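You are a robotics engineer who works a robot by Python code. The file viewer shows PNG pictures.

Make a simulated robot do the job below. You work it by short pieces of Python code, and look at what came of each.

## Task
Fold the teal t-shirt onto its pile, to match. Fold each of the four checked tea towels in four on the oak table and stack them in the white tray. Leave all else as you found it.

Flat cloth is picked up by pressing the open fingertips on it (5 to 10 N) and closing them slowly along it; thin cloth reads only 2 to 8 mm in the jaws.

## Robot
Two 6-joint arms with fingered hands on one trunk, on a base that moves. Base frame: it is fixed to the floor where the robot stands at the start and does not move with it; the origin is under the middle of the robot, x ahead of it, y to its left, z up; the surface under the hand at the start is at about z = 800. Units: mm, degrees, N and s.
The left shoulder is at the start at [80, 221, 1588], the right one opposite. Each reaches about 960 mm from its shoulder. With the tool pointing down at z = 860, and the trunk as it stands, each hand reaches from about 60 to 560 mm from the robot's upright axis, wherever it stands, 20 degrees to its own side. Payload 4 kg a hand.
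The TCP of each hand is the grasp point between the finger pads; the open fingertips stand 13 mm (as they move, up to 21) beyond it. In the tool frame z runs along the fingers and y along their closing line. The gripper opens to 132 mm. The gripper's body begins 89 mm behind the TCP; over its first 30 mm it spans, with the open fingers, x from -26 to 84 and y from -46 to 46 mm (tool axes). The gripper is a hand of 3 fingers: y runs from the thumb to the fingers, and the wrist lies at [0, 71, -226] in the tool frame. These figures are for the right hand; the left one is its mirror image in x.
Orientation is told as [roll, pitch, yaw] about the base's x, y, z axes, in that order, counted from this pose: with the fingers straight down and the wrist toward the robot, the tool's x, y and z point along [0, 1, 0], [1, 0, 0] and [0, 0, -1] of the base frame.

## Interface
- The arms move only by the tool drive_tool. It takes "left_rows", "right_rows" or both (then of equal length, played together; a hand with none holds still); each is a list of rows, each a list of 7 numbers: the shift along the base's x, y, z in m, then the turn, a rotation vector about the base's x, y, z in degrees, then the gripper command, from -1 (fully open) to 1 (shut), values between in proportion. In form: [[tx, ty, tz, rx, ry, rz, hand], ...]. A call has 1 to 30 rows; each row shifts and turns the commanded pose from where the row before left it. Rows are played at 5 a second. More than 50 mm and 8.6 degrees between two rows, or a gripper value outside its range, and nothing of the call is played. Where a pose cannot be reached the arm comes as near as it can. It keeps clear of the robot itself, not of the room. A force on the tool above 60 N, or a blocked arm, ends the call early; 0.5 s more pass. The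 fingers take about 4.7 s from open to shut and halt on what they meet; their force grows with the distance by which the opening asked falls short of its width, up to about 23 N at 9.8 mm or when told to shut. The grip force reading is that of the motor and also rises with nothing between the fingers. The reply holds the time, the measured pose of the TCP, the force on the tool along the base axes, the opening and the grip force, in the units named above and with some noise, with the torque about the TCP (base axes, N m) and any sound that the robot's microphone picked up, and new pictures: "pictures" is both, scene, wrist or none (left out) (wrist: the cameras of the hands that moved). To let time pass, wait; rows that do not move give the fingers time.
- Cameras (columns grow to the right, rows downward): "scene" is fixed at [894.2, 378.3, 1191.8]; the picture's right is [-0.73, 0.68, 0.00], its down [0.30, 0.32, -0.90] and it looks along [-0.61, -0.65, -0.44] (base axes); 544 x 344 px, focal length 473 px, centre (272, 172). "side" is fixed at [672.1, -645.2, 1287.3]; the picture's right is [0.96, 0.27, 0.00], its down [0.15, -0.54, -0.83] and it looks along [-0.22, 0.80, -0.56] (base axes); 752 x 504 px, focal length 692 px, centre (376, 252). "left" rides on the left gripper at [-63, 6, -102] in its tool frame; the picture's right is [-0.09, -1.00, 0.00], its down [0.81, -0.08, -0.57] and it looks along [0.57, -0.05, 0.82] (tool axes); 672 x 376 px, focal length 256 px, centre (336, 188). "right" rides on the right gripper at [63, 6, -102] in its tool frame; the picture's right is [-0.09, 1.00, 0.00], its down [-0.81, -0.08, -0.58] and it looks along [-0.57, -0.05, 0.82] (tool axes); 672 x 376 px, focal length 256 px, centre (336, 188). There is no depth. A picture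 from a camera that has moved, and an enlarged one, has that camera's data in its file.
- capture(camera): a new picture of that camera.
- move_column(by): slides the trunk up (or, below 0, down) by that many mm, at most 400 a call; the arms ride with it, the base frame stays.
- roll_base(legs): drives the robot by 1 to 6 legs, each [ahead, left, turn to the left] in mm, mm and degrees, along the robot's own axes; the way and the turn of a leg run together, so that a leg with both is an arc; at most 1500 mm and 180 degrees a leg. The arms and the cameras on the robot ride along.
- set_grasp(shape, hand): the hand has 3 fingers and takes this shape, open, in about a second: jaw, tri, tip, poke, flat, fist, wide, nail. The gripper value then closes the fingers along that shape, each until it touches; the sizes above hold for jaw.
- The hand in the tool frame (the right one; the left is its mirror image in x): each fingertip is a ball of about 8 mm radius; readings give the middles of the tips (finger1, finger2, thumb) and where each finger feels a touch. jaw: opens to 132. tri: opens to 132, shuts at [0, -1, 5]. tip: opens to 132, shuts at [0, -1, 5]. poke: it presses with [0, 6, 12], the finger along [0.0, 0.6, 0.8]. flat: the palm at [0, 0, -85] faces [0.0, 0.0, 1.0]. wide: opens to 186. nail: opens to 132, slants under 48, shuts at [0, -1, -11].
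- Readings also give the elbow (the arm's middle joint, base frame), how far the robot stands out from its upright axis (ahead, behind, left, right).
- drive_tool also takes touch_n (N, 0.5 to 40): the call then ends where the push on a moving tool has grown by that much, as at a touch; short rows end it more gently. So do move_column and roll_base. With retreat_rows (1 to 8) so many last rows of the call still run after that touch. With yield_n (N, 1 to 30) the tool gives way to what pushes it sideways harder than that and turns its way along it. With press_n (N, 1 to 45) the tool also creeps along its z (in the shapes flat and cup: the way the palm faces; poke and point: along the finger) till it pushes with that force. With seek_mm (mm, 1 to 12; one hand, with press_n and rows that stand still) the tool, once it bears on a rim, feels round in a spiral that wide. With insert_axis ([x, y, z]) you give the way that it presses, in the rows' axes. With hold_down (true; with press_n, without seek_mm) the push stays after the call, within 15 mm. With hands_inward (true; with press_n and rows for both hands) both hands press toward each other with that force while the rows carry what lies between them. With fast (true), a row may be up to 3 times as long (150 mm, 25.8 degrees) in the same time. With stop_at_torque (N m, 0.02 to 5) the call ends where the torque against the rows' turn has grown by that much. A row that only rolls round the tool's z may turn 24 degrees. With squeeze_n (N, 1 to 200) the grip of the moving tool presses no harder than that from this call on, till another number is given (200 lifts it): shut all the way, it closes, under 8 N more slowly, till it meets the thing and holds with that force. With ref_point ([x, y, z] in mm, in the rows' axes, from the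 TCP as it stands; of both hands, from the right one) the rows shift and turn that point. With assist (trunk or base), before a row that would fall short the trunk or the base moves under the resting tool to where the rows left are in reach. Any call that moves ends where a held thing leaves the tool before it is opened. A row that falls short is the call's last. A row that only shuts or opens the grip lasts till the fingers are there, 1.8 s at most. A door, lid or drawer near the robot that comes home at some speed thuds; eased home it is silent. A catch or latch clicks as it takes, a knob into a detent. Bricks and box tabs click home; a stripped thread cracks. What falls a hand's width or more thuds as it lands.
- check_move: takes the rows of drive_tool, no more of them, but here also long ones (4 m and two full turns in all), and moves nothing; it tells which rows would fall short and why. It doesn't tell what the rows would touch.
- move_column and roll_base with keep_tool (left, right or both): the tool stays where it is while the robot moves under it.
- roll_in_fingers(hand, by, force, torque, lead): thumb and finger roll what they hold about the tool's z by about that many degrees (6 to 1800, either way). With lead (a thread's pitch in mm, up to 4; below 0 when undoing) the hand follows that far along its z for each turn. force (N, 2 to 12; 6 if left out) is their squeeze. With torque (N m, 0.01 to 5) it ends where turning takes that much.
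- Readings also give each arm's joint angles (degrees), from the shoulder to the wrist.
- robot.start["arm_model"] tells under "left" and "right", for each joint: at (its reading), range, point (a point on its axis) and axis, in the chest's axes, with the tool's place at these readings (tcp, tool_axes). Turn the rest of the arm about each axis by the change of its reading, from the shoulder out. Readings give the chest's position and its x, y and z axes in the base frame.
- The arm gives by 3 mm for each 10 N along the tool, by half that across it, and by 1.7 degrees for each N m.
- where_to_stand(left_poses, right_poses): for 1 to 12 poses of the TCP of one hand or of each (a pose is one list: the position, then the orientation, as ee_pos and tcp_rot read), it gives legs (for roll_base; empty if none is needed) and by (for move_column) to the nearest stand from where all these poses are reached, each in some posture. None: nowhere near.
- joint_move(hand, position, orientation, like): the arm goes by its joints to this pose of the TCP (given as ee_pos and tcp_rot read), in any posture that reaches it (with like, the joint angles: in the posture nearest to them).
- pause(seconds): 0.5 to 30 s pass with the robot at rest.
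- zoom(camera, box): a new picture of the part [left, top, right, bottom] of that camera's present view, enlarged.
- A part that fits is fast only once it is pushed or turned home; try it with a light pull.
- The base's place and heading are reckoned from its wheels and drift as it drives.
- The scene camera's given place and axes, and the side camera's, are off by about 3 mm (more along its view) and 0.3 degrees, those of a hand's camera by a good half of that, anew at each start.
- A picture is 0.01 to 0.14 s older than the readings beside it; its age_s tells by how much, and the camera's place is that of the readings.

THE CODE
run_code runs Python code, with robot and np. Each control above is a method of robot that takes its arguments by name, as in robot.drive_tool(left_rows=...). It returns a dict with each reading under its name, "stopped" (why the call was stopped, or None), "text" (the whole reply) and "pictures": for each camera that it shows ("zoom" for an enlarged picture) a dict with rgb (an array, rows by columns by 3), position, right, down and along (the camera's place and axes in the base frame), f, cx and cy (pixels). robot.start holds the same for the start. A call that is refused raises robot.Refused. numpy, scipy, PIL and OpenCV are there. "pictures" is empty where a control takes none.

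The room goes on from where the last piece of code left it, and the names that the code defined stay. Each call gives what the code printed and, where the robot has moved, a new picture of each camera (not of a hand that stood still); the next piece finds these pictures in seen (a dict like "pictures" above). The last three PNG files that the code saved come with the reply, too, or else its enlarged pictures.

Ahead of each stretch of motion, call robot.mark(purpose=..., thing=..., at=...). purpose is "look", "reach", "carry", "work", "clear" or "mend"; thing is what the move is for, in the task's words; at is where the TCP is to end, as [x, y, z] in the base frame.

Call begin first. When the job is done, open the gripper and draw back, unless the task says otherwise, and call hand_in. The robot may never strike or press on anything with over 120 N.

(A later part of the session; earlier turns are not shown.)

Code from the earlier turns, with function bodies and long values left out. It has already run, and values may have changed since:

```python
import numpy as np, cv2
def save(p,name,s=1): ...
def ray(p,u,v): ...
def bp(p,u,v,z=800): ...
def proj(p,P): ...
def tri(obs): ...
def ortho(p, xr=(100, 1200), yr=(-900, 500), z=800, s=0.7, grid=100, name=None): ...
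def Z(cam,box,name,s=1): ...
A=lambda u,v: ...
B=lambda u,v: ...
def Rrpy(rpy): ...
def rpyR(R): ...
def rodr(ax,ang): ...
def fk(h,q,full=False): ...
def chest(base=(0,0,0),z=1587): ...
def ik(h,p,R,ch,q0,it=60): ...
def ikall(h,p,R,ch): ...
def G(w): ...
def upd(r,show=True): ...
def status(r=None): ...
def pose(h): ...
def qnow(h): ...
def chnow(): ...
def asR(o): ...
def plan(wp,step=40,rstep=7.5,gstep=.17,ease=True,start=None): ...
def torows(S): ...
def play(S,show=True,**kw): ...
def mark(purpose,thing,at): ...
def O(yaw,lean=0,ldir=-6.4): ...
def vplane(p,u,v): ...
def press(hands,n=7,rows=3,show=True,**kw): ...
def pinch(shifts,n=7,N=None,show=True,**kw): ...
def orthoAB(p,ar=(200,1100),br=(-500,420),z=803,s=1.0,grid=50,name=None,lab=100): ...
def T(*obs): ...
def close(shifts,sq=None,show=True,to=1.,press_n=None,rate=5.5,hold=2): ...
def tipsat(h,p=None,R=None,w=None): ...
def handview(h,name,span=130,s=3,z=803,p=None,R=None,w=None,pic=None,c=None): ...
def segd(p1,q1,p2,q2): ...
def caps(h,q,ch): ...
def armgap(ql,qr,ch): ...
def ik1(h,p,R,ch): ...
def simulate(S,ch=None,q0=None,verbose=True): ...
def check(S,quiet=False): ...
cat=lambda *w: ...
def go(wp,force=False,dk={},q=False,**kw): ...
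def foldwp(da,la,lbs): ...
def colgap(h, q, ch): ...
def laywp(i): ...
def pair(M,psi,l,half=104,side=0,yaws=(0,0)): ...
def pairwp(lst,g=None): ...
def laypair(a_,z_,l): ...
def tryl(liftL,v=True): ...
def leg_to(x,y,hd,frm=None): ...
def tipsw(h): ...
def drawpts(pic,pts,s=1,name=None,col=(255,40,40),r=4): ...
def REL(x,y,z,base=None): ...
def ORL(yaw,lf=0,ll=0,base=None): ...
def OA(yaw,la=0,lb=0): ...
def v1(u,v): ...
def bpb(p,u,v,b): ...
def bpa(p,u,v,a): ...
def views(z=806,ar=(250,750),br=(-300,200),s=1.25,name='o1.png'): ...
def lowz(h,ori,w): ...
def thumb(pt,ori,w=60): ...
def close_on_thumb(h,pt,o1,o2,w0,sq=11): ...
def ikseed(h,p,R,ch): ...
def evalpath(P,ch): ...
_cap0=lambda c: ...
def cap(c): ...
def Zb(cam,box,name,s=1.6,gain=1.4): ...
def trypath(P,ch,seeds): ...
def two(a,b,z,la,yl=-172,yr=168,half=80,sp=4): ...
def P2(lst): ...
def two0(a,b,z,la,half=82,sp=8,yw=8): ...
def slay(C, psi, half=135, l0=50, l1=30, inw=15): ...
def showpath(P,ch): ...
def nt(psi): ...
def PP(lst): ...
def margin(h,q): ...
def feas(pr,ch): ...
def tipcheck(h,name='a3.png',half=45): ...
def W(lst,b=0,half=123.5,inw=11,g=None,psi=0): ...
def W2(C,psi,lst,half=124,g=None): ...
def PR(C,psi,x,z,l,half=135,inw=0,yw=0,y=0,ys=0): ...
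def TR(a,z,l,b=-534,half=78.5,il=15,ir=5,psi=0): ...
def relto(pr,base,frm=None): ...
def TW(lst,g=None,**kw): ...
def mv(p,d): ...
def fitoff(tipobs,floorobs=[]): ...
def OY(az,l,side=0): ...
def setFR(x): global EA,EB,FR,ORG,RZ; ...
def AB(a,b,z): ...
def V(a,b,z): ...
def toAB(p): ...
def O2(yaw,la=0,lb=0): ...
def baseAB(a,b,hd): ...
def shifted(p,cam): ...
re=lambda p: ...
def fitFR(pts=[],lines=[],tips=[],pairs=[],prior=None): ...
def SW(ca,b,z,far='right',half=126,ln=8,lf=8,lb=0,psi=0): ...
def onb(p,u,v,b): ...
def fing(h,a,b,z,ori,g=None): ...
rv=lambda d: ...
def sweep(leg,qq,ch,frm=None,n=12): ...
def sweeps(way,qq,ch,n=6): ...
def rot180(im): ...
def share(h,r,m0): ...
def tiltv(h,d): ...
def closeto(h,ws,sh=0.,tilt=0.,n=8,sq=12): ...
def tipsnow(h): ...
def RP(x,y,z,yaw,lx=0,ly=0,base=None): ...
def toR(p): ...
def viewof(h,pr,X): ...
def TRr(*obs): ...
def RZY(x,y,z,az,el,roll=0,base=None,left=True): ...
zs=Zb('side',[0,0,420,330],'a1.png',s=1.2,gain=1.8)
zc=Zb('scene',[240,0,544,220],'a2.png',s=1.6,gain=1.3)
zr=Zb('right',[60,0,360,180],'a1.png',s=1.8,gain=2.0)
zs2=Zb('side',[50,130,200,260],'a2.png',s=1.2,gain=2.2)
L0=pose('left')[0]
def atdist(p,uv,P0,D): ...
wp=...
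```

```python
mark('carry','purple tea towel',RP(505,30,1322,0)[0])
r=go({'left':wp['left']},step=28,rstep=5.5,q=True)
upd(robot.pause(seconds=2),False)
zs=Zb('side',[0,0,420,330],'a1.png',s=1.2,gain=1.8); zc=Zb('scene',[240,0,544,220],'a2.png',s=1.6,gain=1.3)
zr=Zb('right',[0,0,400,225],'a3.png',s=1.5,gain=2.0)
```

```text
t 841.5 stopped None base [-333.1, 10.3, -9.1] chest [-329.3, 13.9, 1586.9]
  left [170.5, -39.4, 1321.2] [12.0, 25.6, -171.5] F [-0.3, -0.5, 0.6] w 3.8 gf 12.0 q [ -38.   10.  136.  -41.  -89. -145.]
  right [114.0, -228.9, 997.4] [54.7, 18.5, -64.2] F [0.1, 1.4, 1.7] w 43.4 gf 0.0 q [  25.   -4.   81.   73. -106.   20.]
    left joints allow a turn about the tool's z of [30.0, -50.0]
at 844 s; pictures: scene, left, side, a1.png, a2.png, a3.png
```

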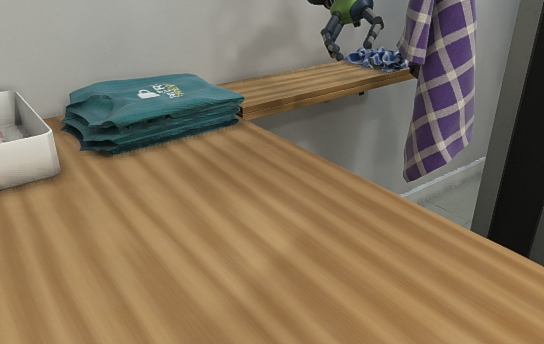

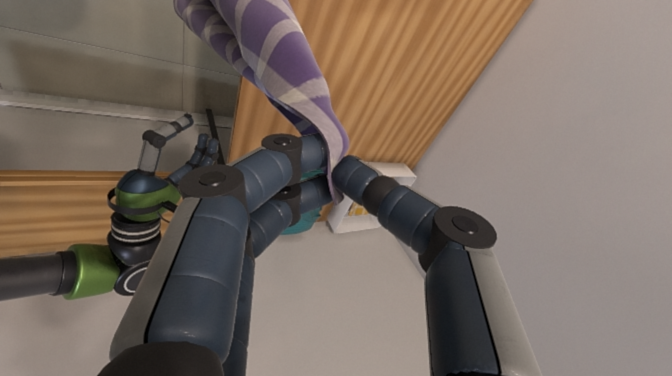

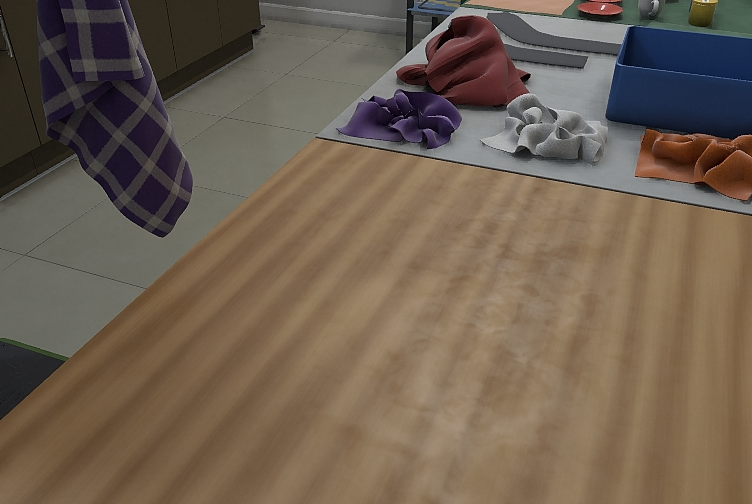

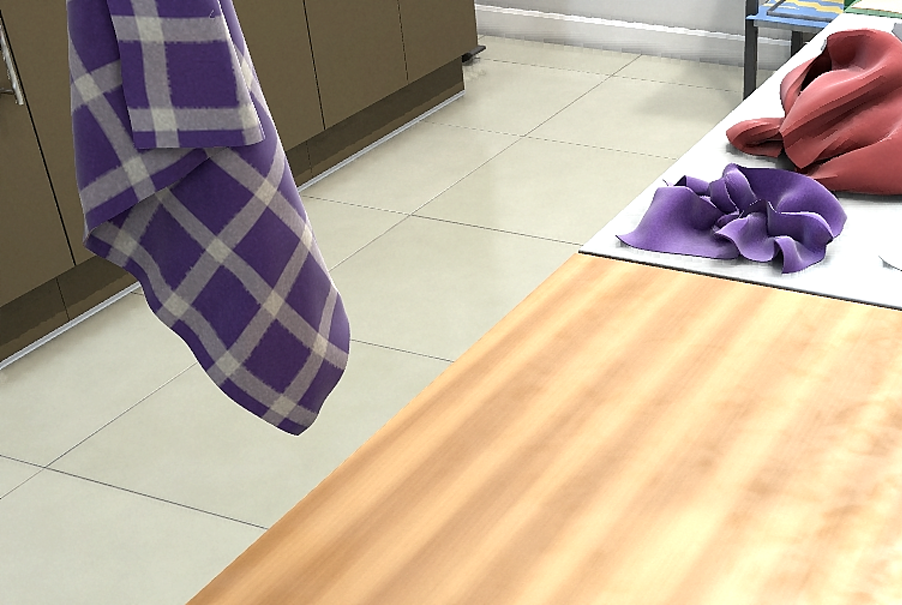

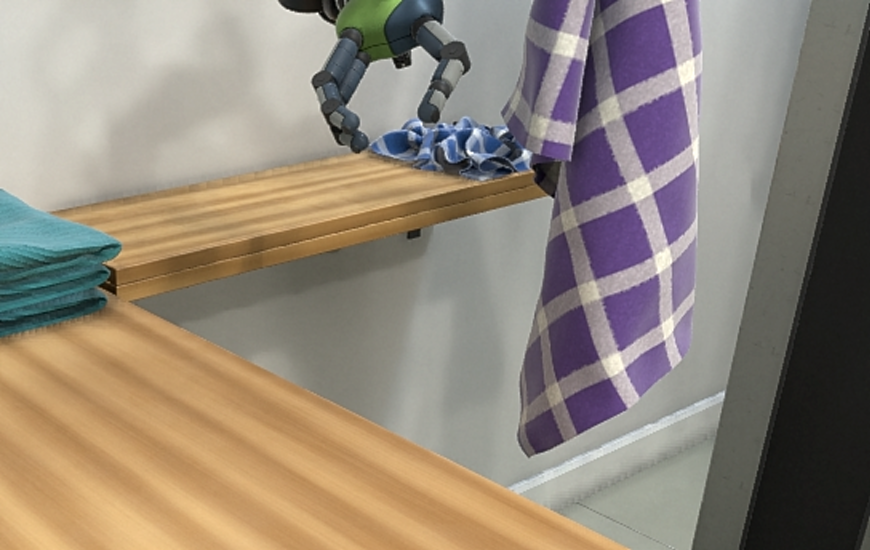

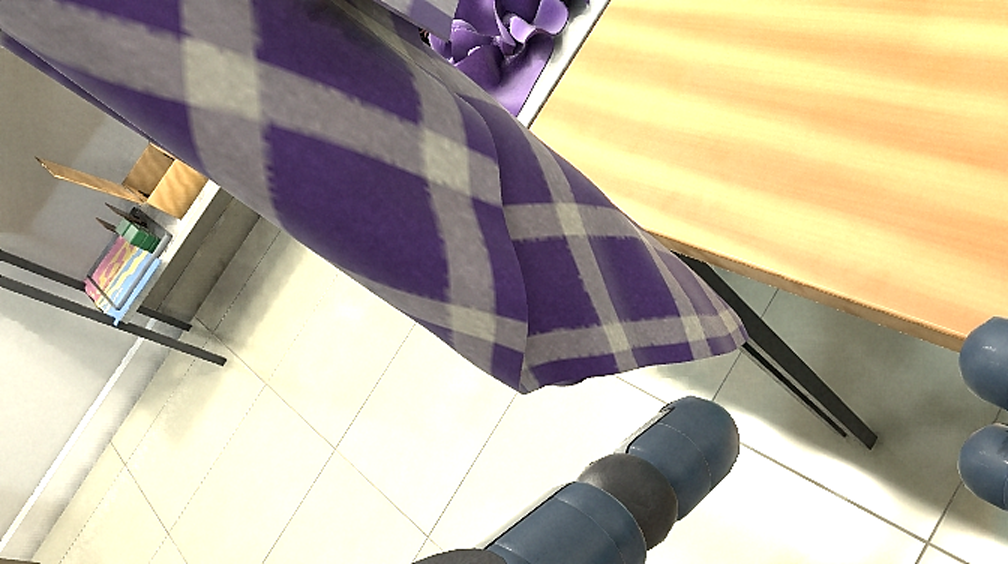

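```python
zs=Zb('side',[30,0,180,100],'a1.png',s=1.2,gain=2.0); zc=Zb('scene',[375,0,475,80],'a2.png',s=1.6,gain=1.4)
zr=Zb('right',[110,0,230,68],'a3.png',s=1.2,gain=2.0)
```

```text
at 844 s; pictures: a1.png, a2.png, a3.png
```

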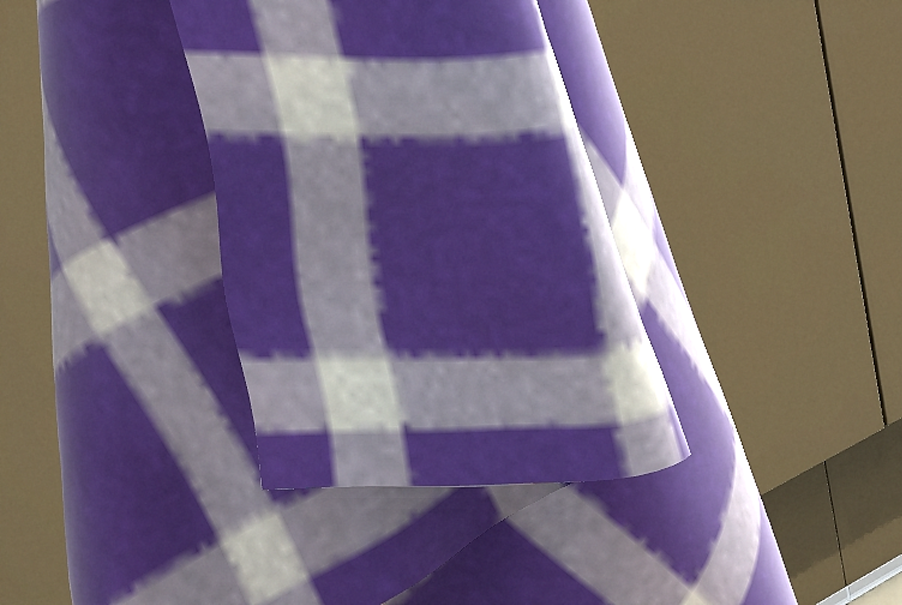

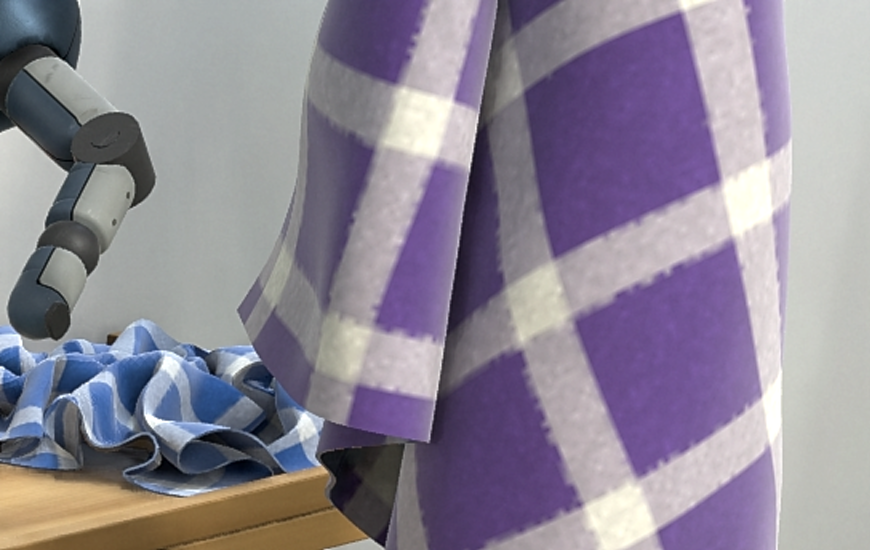

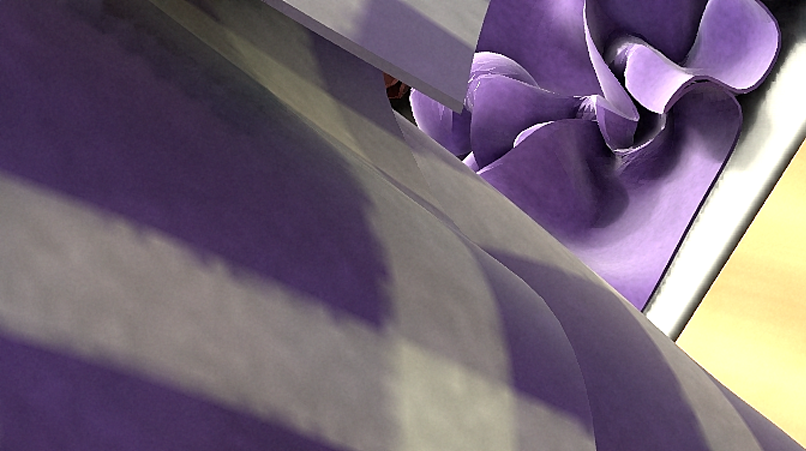

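```python
import inspect
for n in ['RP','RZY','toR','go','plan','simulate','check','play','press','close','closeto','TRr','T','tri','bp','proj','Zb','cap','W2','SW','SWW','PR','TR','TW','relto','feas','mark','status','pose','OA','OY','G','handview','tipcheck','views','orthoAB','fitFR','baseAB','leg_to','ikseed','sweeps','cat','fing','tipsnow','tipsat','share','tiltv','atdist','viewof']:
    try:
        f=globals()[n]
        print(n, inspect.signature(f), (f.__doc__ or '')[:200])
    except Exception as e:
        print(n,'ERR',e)
status()
```

```text
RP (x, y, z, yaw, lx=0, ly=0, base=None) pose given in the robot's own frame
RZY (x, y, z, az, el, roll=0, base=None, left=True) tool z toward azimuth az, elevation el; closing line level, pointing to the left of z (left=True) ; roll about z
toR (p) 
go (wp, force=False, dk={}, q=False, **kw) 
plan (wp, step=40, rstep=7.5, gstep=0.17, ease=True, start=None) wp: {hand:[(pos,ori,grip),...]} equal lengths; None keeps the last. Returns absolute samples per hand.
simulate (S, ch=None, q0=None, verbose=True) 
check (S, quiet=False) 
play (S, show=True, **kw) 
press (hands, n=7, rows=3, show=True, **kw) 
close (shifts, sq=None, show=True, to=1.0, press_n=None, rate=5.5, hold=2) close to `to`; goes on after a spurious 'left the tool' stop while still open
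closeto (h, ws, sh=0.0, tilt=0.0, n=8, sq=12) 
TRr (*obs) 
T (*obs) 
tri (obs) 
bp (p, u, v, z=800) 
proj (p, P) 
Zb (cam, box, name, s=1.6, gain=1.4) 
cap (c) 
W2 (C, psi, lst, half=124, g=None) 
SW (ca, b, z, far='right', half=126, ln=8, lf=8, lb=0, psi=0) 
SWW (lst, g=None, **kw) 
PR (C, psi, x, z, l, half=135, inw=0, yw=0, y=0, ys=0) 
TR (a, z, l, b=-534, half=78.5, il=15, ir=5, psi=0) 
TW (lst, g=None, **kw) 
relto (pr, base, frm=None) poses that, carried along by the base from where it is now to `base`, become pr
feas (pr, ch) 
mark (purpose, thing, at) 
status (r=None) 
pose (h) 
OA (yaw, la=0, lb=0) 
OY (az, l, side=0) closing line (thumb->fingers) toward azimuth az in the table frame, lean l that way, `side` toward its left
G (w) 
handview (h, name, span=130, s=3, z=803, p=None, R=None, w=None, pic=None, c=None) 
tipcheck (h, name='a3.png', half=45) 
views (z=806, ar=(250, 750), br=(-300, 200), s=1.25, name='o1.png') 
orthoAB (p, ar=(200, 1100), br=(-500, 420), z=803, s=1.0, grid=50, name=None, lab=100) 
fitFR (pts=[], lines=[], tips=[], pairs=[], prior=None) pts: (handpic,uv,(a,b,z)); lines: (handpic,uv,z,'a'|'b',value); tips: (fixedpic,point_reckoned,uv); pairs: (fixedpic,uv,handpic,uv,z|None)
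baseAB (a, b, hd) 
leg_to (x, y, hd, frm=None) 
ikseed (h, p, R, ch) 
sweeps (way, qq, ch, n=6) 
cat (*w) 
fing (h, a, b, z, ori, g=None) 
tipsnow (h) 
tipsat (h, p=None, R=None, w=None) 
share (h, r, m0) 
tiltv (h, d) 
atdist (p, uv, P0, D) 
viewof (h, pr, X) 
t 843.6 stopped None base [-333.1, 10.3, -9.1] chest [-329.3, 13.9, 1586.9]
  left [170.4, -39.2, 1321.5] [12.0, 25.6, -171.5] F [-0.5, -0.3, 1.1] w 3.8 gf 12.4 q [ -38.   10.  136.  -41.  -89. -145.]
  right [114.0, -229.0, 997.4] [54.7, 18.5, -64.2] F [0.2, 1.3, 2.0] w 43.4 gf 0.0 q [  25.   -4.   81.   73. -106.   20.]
at 844 s; pictures: none, as the robot has not moved
```

```python
from PIL import Image
ps=cap('scene'); pc=cap('side'); pr_=cap('right'); pl=cap('left')
W=Image.new('RGB',(752+672,504+376))
W.paste(Image.fromarray(pc['rgb']),(0,0)); W.paste(Image.fromarray(ps['rgb']),(0,504)); W.paste(Image.fromarray(pr_['rgb']),(752,0)); W.paste(Image.fromarray(pl['rgb']),(752,400))
W.save('a1.png')
for z in (zs,zc,zr):
    print({k:(np.round(v,2) if k!='rgb' else v.shape) for k,v in z.items() if k in('rgb','position','along','f','cx','cy')})
print(TRr((zs,263,489),(zc,238,312),(zr,462,113)))
```

```text
{'position': array([ 626.6, -698.5, 1287.3]), 'along': array([-0.2,  0.8, -0.6]), 'f': 4165.32, 'cx': 2081.52, 'cy': 1516.08, 'rgb': (605, 902, 3)}
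{'position': array([ 904.1,  311.2, 1191.8]), 'along': array([-0.7, -0.6, -0.4]), 'f': 3251.2, 'cx': -617.44, 'cy': 1183.36, 'rgb': (550, 870, 3)}
{'position': array([  87.9, -286.3, 1100.1]), 'along': array([ 0.1,  0.5, -0.9]), 'f': 1701.72, 'cx': 1504.68, 'cy': 1247.4, 'rgb': (451, 806, 3)}
(array([ 520.8,  -25.1, 1030.2]), [(3.8, 14.8), (-4.2, 0.7), (-38.6, -13.9)])
at 844 s; pictures: a1.png
```

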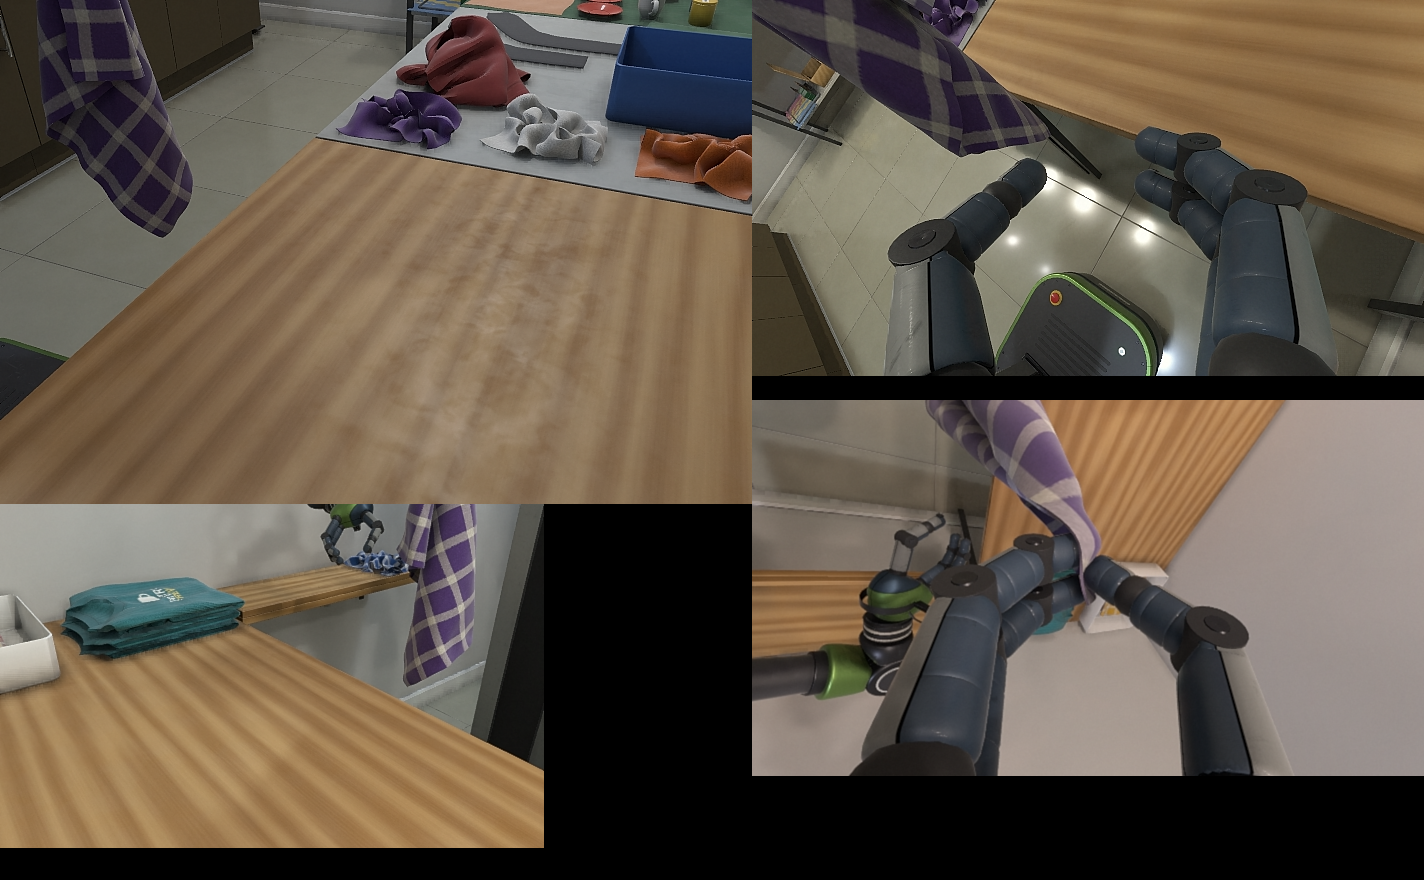

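```python
Image.fromarray(zs['rgb']).save('a1.png'); Image.fromarray(zc['rgb']).save('a2.png'); Image.fromarray(zr['rgb']).save('a3.png')
print(TRr((zs,263,489),(zc,238,312)))
print(TRr((zs,365,392),(zc,275,280)))
print(TRr((zs,640,385),(zc,340,350)))
```

```text
(array([ 519.9,  -24.1, 1031.4]), [(2.2, 5.7), (1.9, -3.9)])
(array([ 530. ,   -6.2, 1043.4]), [(3.1, 8.2), (2.6, -5.9)])
(array([ 554.9,   33. , 1035.9]), [(1.2, 3.5), (1.4, -2.7)])
at 844 s; pictures: a1.png, a2.png, a3.png
```

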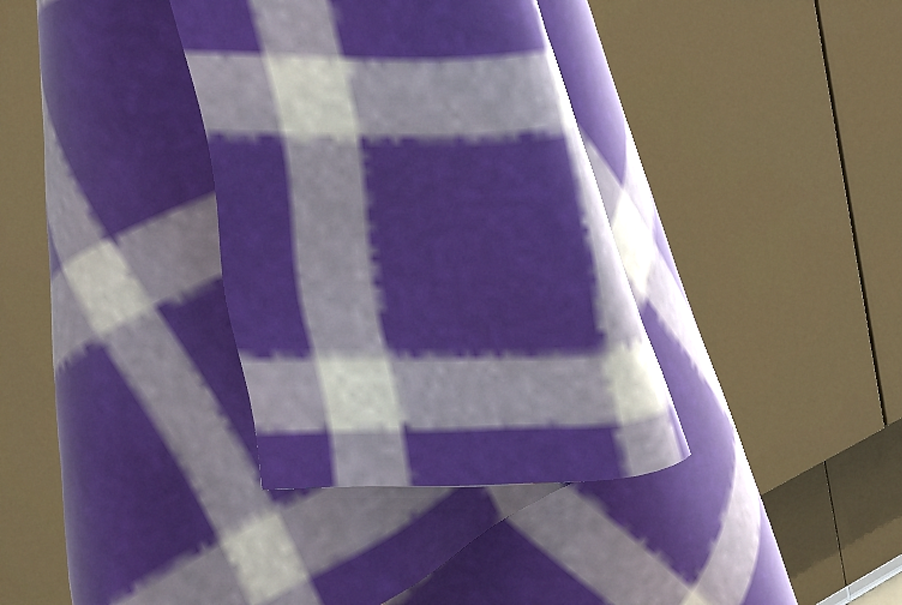

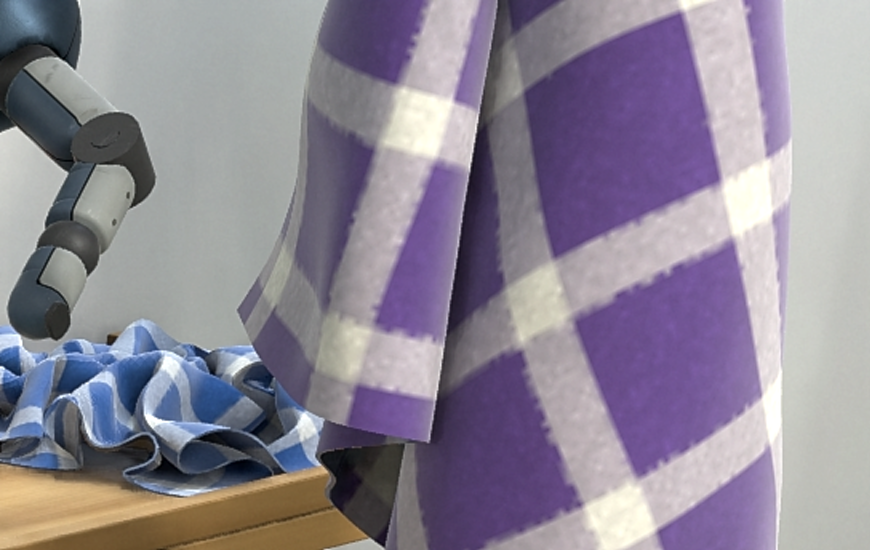

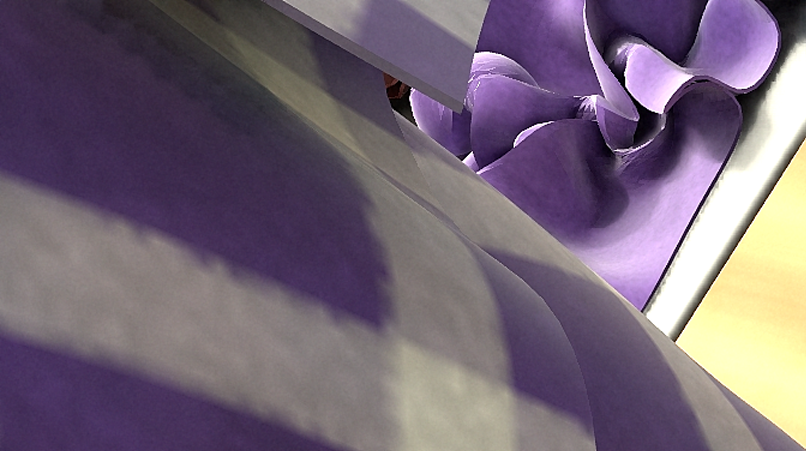

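```python
v=np.array([np.cos(np.radians(58)),np.sin(np.radians(58)),0])
gp=np.array([529,-6,1050.])
so=gp-70*v+[0,0,10]
S=plan({'right':[RZY(*so,58,-10,left=False)+(G(40),),RZY(*gp,58,-10,left=False)+(G(40),)]})
print(simulate(S)); 
ch=chnow(); print(ch[0])
def PRv(C,psi,x,z,l,half=135,inw=0,rev=('left',),yl=0,yr=0):
    n,t=nt(psi); o={}
    for h,s,yy in (('left',1,yl),('right',-1,yr)):
        p=np.array(C,float)+x*n+(s*half)*t; v=l*n-s*inw*t
        o[h]=(AB(p[0],p[1],z),OA(psi+yy+(-180 if h in rev else 0),v[0],v[1]))
    return o
for z,l,inw,yl in [(1300,30,10,0),(1300,30,10,10),(1250,45,10,10),(1100,20,10,10),(950,10,10,10),(850,0,10,10),(850,-15,10,10),(850,-30,10,10),(850,30,10,10)]:
    print(z,l,feas(PRv((190,-75),0,0,z,l,inw=inw,yl=yl),ch))
```

```text
right n 8 maxerr 0.0@0 qmin [   2.   -4.   69.   73. -110.  -11.] qmax [ 25.   5.  84.  80. -98.  20.] dq 7 elbow z 1210
  arm gap 190@8
(True, {'right': array([  2.4,   5.3,  69.1,  79.6, -98.2, -10.5]), 'left': array([ -37.7,   10.4,  136.5,  -40.7,  -88.8, -145.3])})
[-329.3   13.9 1586.9]
1300 30 None
1300 30 None
1250 45 None
1100 20 None
950 10 None
850 0 (175, 144, 16)
850 -15 None
850 -30 None
850 30 None
at 844 s; pictures: none, as the robot has not moved
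```

```python
am=robot.start['arm_model']
print([j['range'] for j in am['left']['joints']] if 'joints' in am['left'] else am['left'].keys())
def one(h,pp,ch=None):
    ch=ch or chnow(); q=ikseed(h,pp[0],asR(pp[1]),ch)
    return None if q is None else int(margin(h,q))
for z in (1300,1200,1100,1000,900,850):
    for x in (400,480):
        print('z',z,'x',x,'L:',[(l,one('left',RP(x,110,z,-170,l,-10))) for l in (-30,-15,0,15,30,45)])
        print('           R:',[(l,one('right',RP(x,-160,z,0,l,10))) for l in (-15,0,15,30,45,60,75)])
```

```text
dict_keys(['at', 'range', 'point', 'axis', 'slides', 'tcp', 'tool_axes'])
z 1300 x 400 L: [(-30, None), (-15, None), (0, None), (15, None), (30, None), (45, None)]
           R: [(-15, None), (0, None), (15, None), (30, None), (45, None), (60, None), (75, None)]
z 1300 x 480 L: [(-30, None), (-15, None), (0, 1), (15, 4), (30, 0), (45, 0)]
           R: [(-15, None), (0, None), (15, None), (30, None), (45, None), (60, None), (75, None)]
z 1200 x 400 L: [(-30, None), (-15, 3), (0, 5), (15, 1), (30, 1), (45, 6)]
           R: [(-15, None), (0, None), (15, None), (30, None), (45, None), (60, None), (75, 2)]
z 1200 x 480 L: [(-30, None), (-15, 6), (0, 17), (15, 11), (30, 10), (45, 13)]
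           R: [(-15, None), (0, None), (15, None), (30, None), (45, None), (60, 8), (75, 9)]
z 1100 x 400 L: [(-30, 9), (-15, 19), (0, 17), (15, 14), (30, 16), (45, 23)]
           R: [(-15, None), (0, None), (15, None), (30, None), (45, 11), (60, 13), (75, 19)]
z 1100 x 480 L: [(-30, 12), (-15, 16), (0, 19), (15, 23), (30, 24), (45, 28)]
           R: [(-15, None), (0, None), (15, None), (30, None), (45, 8), (60, 21), (75, 25)]
z 1000 x 400 L: [(-30, 16), (-15, 20), (0, 27), (15, 30), (30, 34), (45, None)]
           R: [(-15, None), (0, None), (15, None), (30, 7), (45, 28), (60, 31), (75, 29)]
z 1000 x 480 L: [(-30, 14), (-15, 17), (0, 22), (15, 33), (30, 41), (45, None)]
           R: [(-15, None), (0, None), (15, None), (30, 6), (45, 25), (60, 38), (75, 41)]
z 900 x 400 L: [(-30, 16), (-15, 21), (0, 32), (15, 44), (30, 41), (45, None)]
           R: [(-15, None), (0, None), (15, 6), (30, 23), (45, 43), (60, 38), (75, 37)]
z 900 x 480 L: [(-30, 14), (-15, 18), (0, 26), (15, 46), (30, 50), (45, None)]
           R: [(-15, 3), (0, None), (15, 8), (30, 22), (45, 41), (60, 49), (75, 47)]
z 850 x 400 L: [(-30, 16), (-15, 22), (0, 36), (15, 47), (30, None), (45, None)]
           R: [(-15, 0), (0, 4), (15, 15), (30, 32), (45, 46), (60, 42), (75, None)]
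z 850 x 480 L: [(-30, 14), (-15, 19), (0, 29), (15, 58), (30, None), (45, None)]
           R: [(-15, None), (0, 11), (15, 17), (30, 31), (45, 50), (60, 53), (75, 53)]
at 844 s; pictures: none, as the robot has not moved
```

```python
mark('reach','purple tea towel, second corner',RZY(*gp,58,-10,left=False)[0])
r=go({'right':[RZY(*so,58,-10,left=False)+(G(40),)]},step=30,rstep=7)
pr_=cap('right')
zr=Zb('right',[186,0,486,300],'a1.png',s=1.0,gain=1.3)
zs=Zb('side',[20,0,170,120],'a2.png',s=1.0,gain=1.3)
print(zr['rgb'].shape,zs['rgb'].shape)
```

```text
right n 7 maxerr 0.0@0 qmin [  12.   -3.   77.   73. -108.  -10.] qmax [  25.   -0.   81.   77. -106.   20.] dq 5 elbow z 1211
  arm gap 213@7
t 846.0 stopped None base [-333.1, 10.3, -9.1] chest [-329.1, 14.0, 1586.9]
  left [170.4, -39.1, 1321.5] [12.1, 25.6, -171.5] F [-0.3, -0.3, 0.9] w 3.8 gf 12.2 q [ -38.   10.  136.  -41.  -89. -145.]
  right [142.7, -131.5, 1059.8] [79.8, 0.2, -41.1] F [-0.2, 1.1, 1.5] w 40.3 gf 0.1 q [  12.   -1.   78.   78. -108.   -9.]
    right joints allow a turn about the tool's z of [170.0, -160.0]
(376, 672, 3) (504, 752, 3)
at 846 s; pictures: scene, right, side, a1.png, a2.png
```

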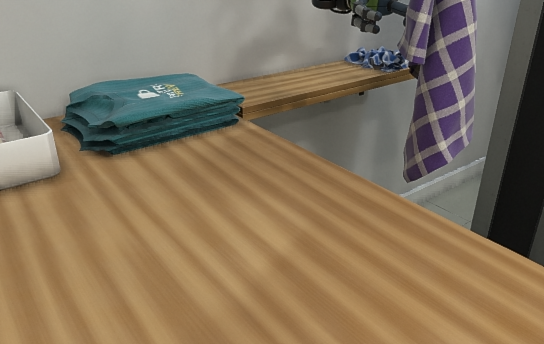

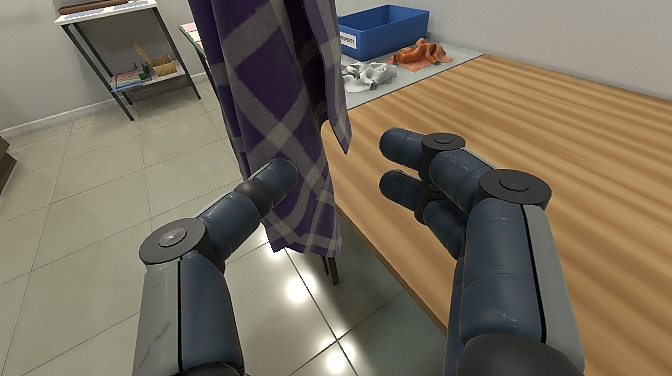

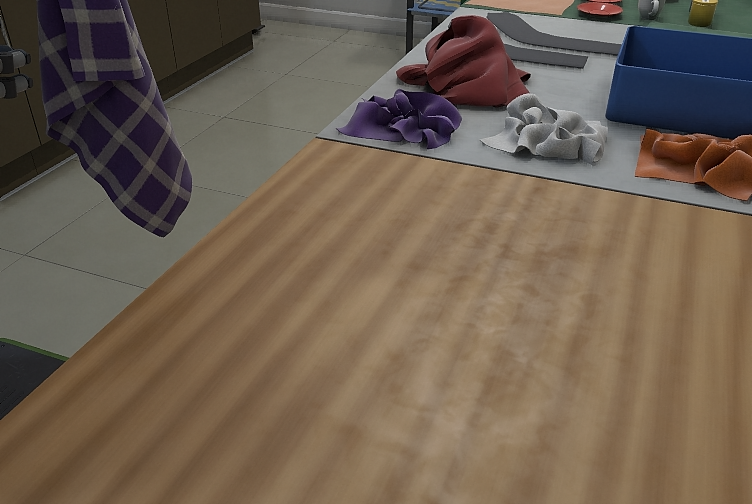

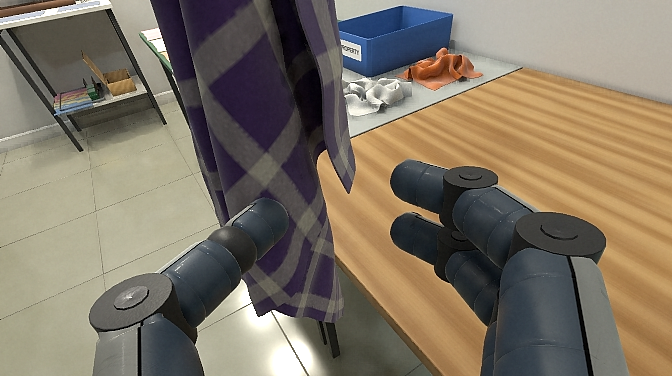

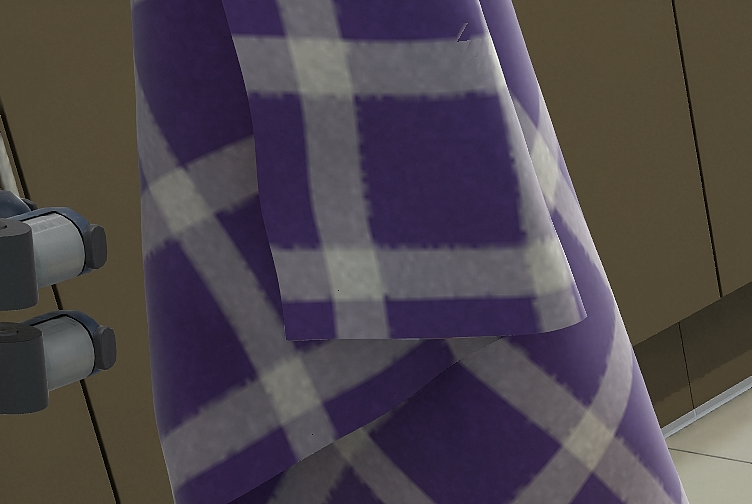

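```python
zr=Zb('right',[250,0,400,190],'a1.png',s=1.5,gain=1.8)
print(zr['rgb'].shape)
```

```text
(564, 1008, 3)
at 846 s; pictures: a1.png
```

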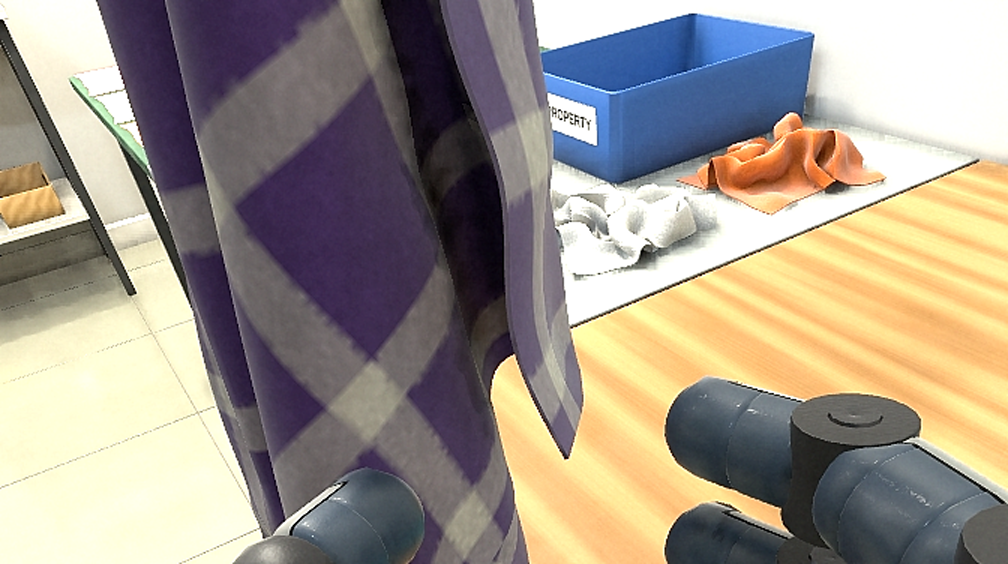

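```python
def TT(h,*obs):
    P,res=TRr(*obs)
    Pb=RP(*P,0)[0]; p,R=pose(h)
    print(np.round(P,1),'tool',np.round(R.T@(Pb-p),1),res); return P
TT('right',(zr,567,459),(zs,286,340))
TT('right',(zr,535,392),(zs,277,275))
TT('right',(zr,497,170),(zs,240,65))
TT('right',(zr,372,400),(zs,178,195))
TT('right',(zr,475,520),(zs,287,378))
TT('right',(zr,372,400),(zs,287,378))
TT('right',(zr,225,200),(zs,178,195))
```

```text
[ 521.3  -26.5 1032.8] tool [-18.1   4.5  51.9] [(-0.9, -4.2), (-1.6, 3.8)]
[ 518.4  -20.5 1047.7] tool [-2.8 -1.2 52.7] [(0.1, 0.5), (0.1, -0.3)]
[ 517.9  -16.  1094.3] tool [43.7 -4.2 48. ] [(-3.2, -11.7), (-0.1, 8.7)]
[ 484.9  -13.7 1059.3] tool [  6.4 -33.3  38.9] [(-2.8, -9.4), (-1.9, 7.6)]
[ 502.3  -11.3 1014.6] tool [-35.6 -19.6  57.9] [(-1.3, -5.7), (-2.6, 5.3)]
[ 492.2    9.3 1023.7] tool [-24.5 -39.2  68.2] [(22.0, 62.0), (13.5, -61.3)]
[ 476.3   -0.4 1075.9] tool [ 23.9 -47.7  42.6] [(53.3, 102.6), (-7.7, -79.4)]
at 846 s; pictures: none, as the robot has not moved
```

```python
p,R=pose('right')
w1=p+R@np.array([1,5,35.]); w2=p+R@np.array([2,5,69.])
r=go({'right':[(w1,R,G(27)),(w2,R,G(27))]},step=18,gstep=.1)
zr=Zb('right',[250,60,420,250],'a1.png',s=1.3,gain=1.6)
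zc=Zb('scene',[370,0,470,90],'a2.png',s=1.5,gain=1.3)
zs=Zb('side',[20,0,170,120],'a3.png',s=1.0,gain=1.3)
```

```text
right n 5 maxerr 0.1@1 qmin [   3.   -0.   68.   77. -108.  -10.] qmax [ 12.   6.  77.  79. -99.  -9.] dq 2 elbow z 1212
  arm gap 193@5
t 847.5 stopped None base [-333.1, 10.3, -9.1] chest [-328.8, 14.1, 1586.9]
  left [170.4, -38.9, 1321.5] [12.1, 25.6, -171.5] F [-0.3, -0.3, 0.6] w 3.8 gf 12.5 q [ -38.   10.  137.  -41.  -89. -145.]
  right [191.0, -83.4, 1049.5] [79.8, 0.2, -41.1] F [-0.5, 0.9, 1.9] w 26.5 gf 0.0 q [  3.   5.  69.  80. -99. -10.]
    right joints allow a turn about the tool's z of [180.0, -160.0]
at 848 s; pictures: scene, right, side, a1.png, a2.png, a3.png
```

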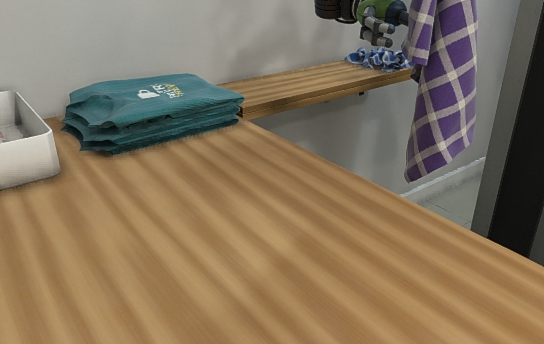

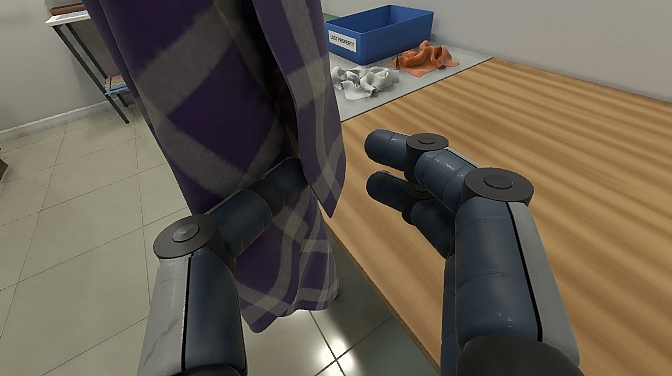

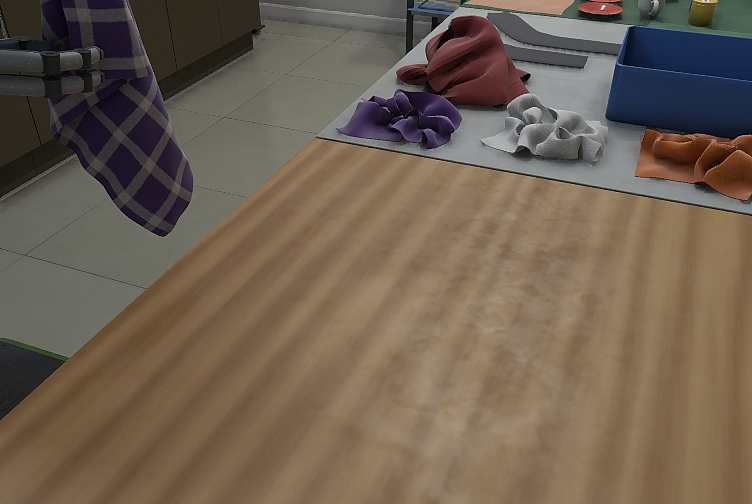

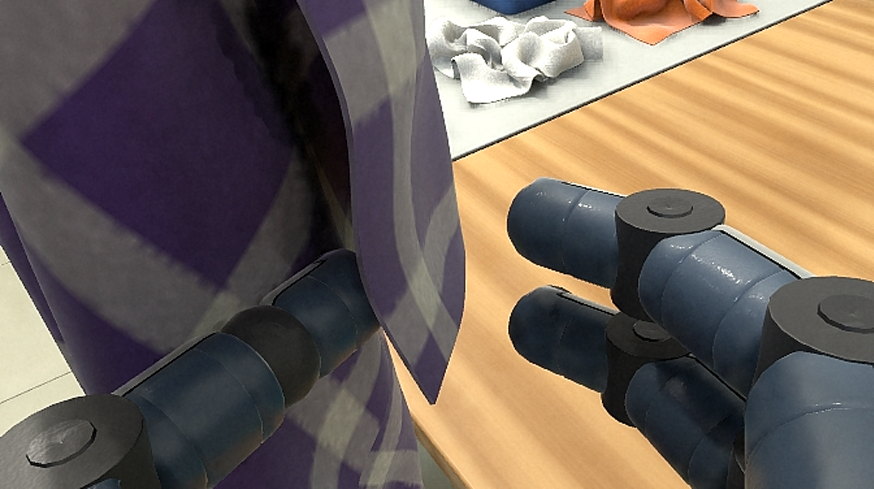

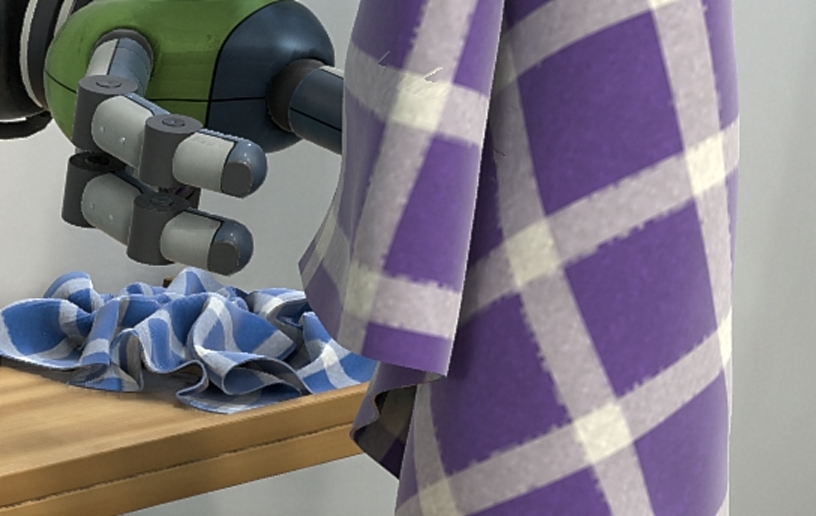

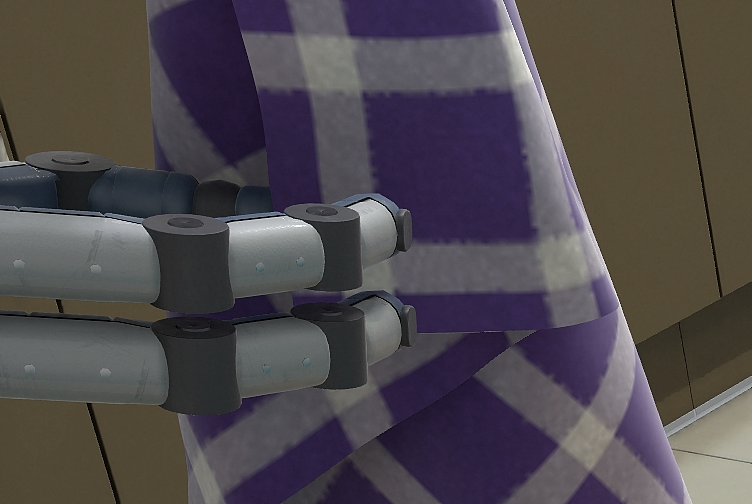

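```python
p,R=pose('right')
r=close({'right':R@np.array([0,-2,2.])},sq=12)
zr=Zb('right',[250,60,420,250],'a1.png',s=1.3,gain=1.6)
zs=Zb('side',[20,0,170,120],'a3.png',s=1.0,gain=1.3)
```

```text
t 852.3 stopped None base [-333.1, 10.3, -9.1] chest [-328.8, 14.1, 1586.9]
  left [170.5, -38.9, 1321.5] [12.1, 25.6, -171.5] F [-0.2, -0.4, 0.9] w 3.8 gf 11.7 q [ -38.   10.  137.  -41.  -89. -145.]
  right [190.9, -79.6, 1048.9] [79.8, 0.2, -41.1] F [-0.8, 1.1, 2.3] w 6.1 gf 12.0 q [  2.   5.  69.  80. -98. -10.]
    left_mean force [-0.25, -0.34, 0.93]
    right_mean force [-0.43, 1.0, 1.93]
    right joints allow a turn about the tool's z of [180.0, -160.0]
  tips right [[12.1, 7.1, 4.0], [-12.3, 8.1, 4.1], [0.7, -7.6, 0.6]]
at 853 s; pictures: scene, right, side, a1.png, a3.png
```

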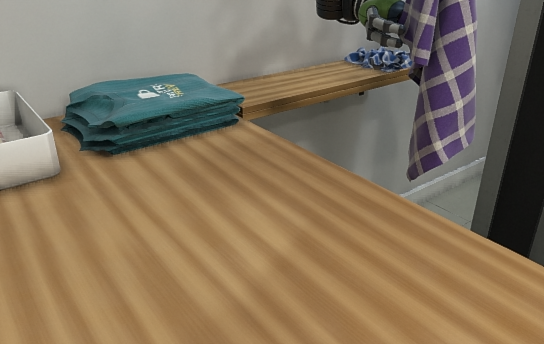

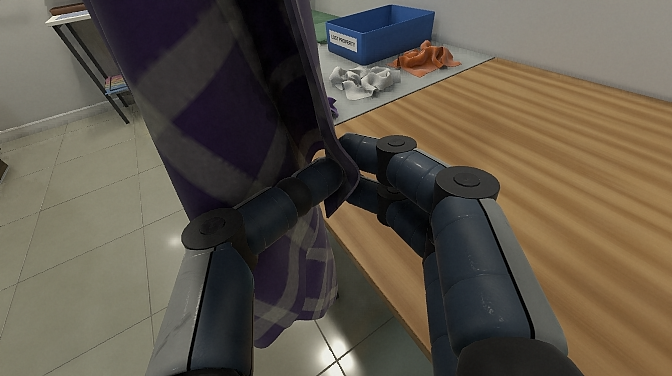

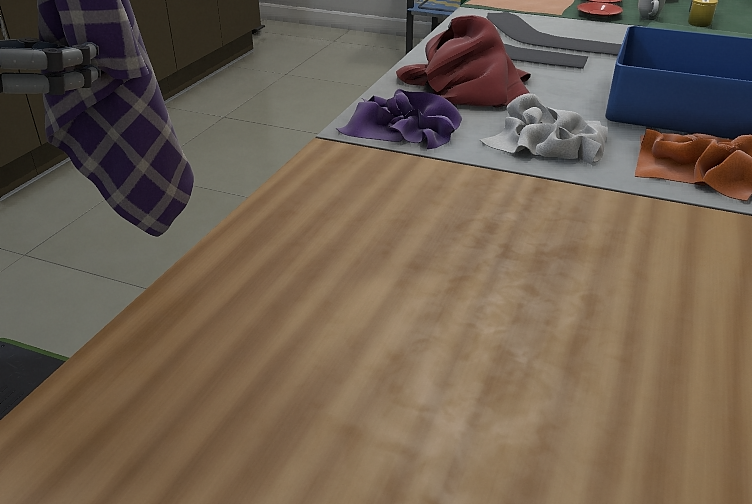

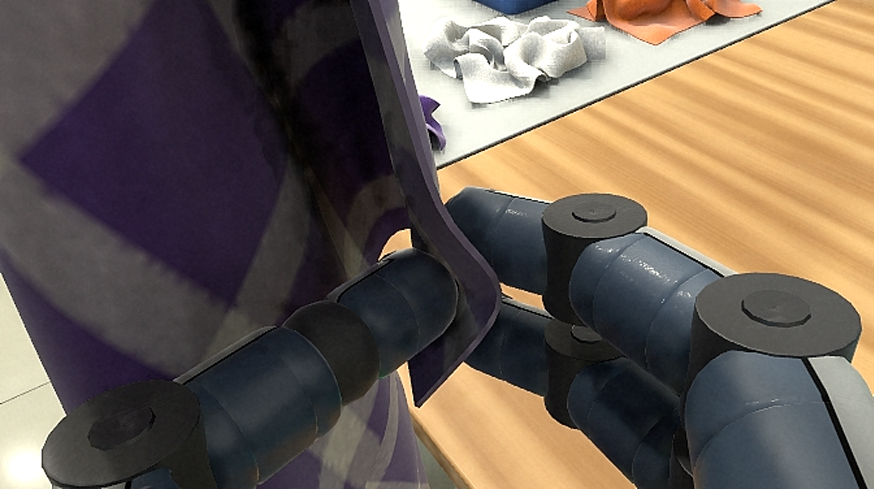

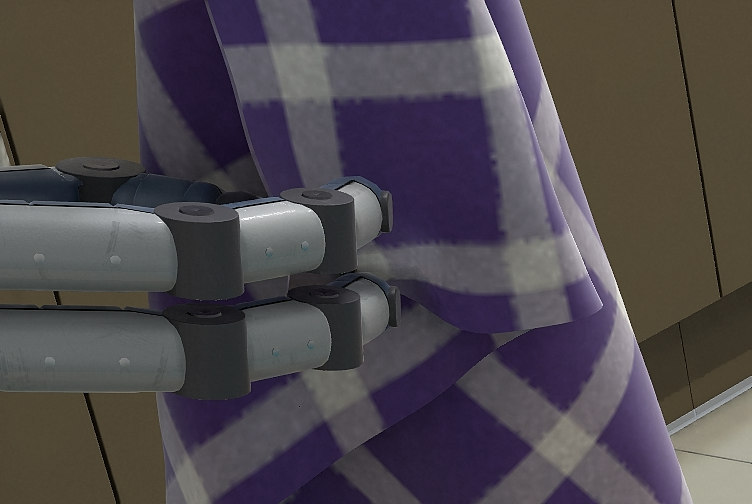

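```python
mark('work','purple tea towel, spread it',RP(490,-140,1000,0)[0])
wp={'left':[RP(500,70,1180,-168,22,-6)+(None,),RP(490,118,1000,-172,12,-10)+(None,)],
    'right':[RP(515,-95,1035,-25,45,38)+(None,),RP(490,-140,1000,0,45,10)+(None,)]}
r=go(wp,step=28,rstep=6)
```

```text
left n 14 maxerr 0.0@0 qmin [ -37.  -12.  107.  -40.  -88. -147.] qmax [ -15.   11.  136.  -14.  -45. -139.] dq 4 elbow z 1210
right n 14 maxerr 0.0@0 qmin [ -7. -12.  68.   9. -98. -10.] qmax [  8.   6. 107.  80. -89.   4.] dq 6 elbow z 1210
  arm gap 140@7
t 856.6 stopped None base [-333.1, 10.3, -9.1] chest [-329.8, 14.9, 1586.9]
  left [169.8, 49.4, 1000.4] [11.5, 10.5, -179.9] F [-0.5, -0.5, 0.9] w 3.8 gf 11.8 q [ -16.  -12.  107.  -15.  -45. -146.]
  right [128.6, -204.7, 1000.7] [12.6, -44.7, -14.0] F [-0.2, 1.6, 0.9] w 5.9 gf 12.2 q [ -7. -12. 108.   9. -90.   4.]
    left joints allow a turn about the tool's z of [10.0, -110.0]
    right joints allow a turn about the tool's z of [160.0, -170.0]
at 857 s; pictures: scene, right, left, side
```

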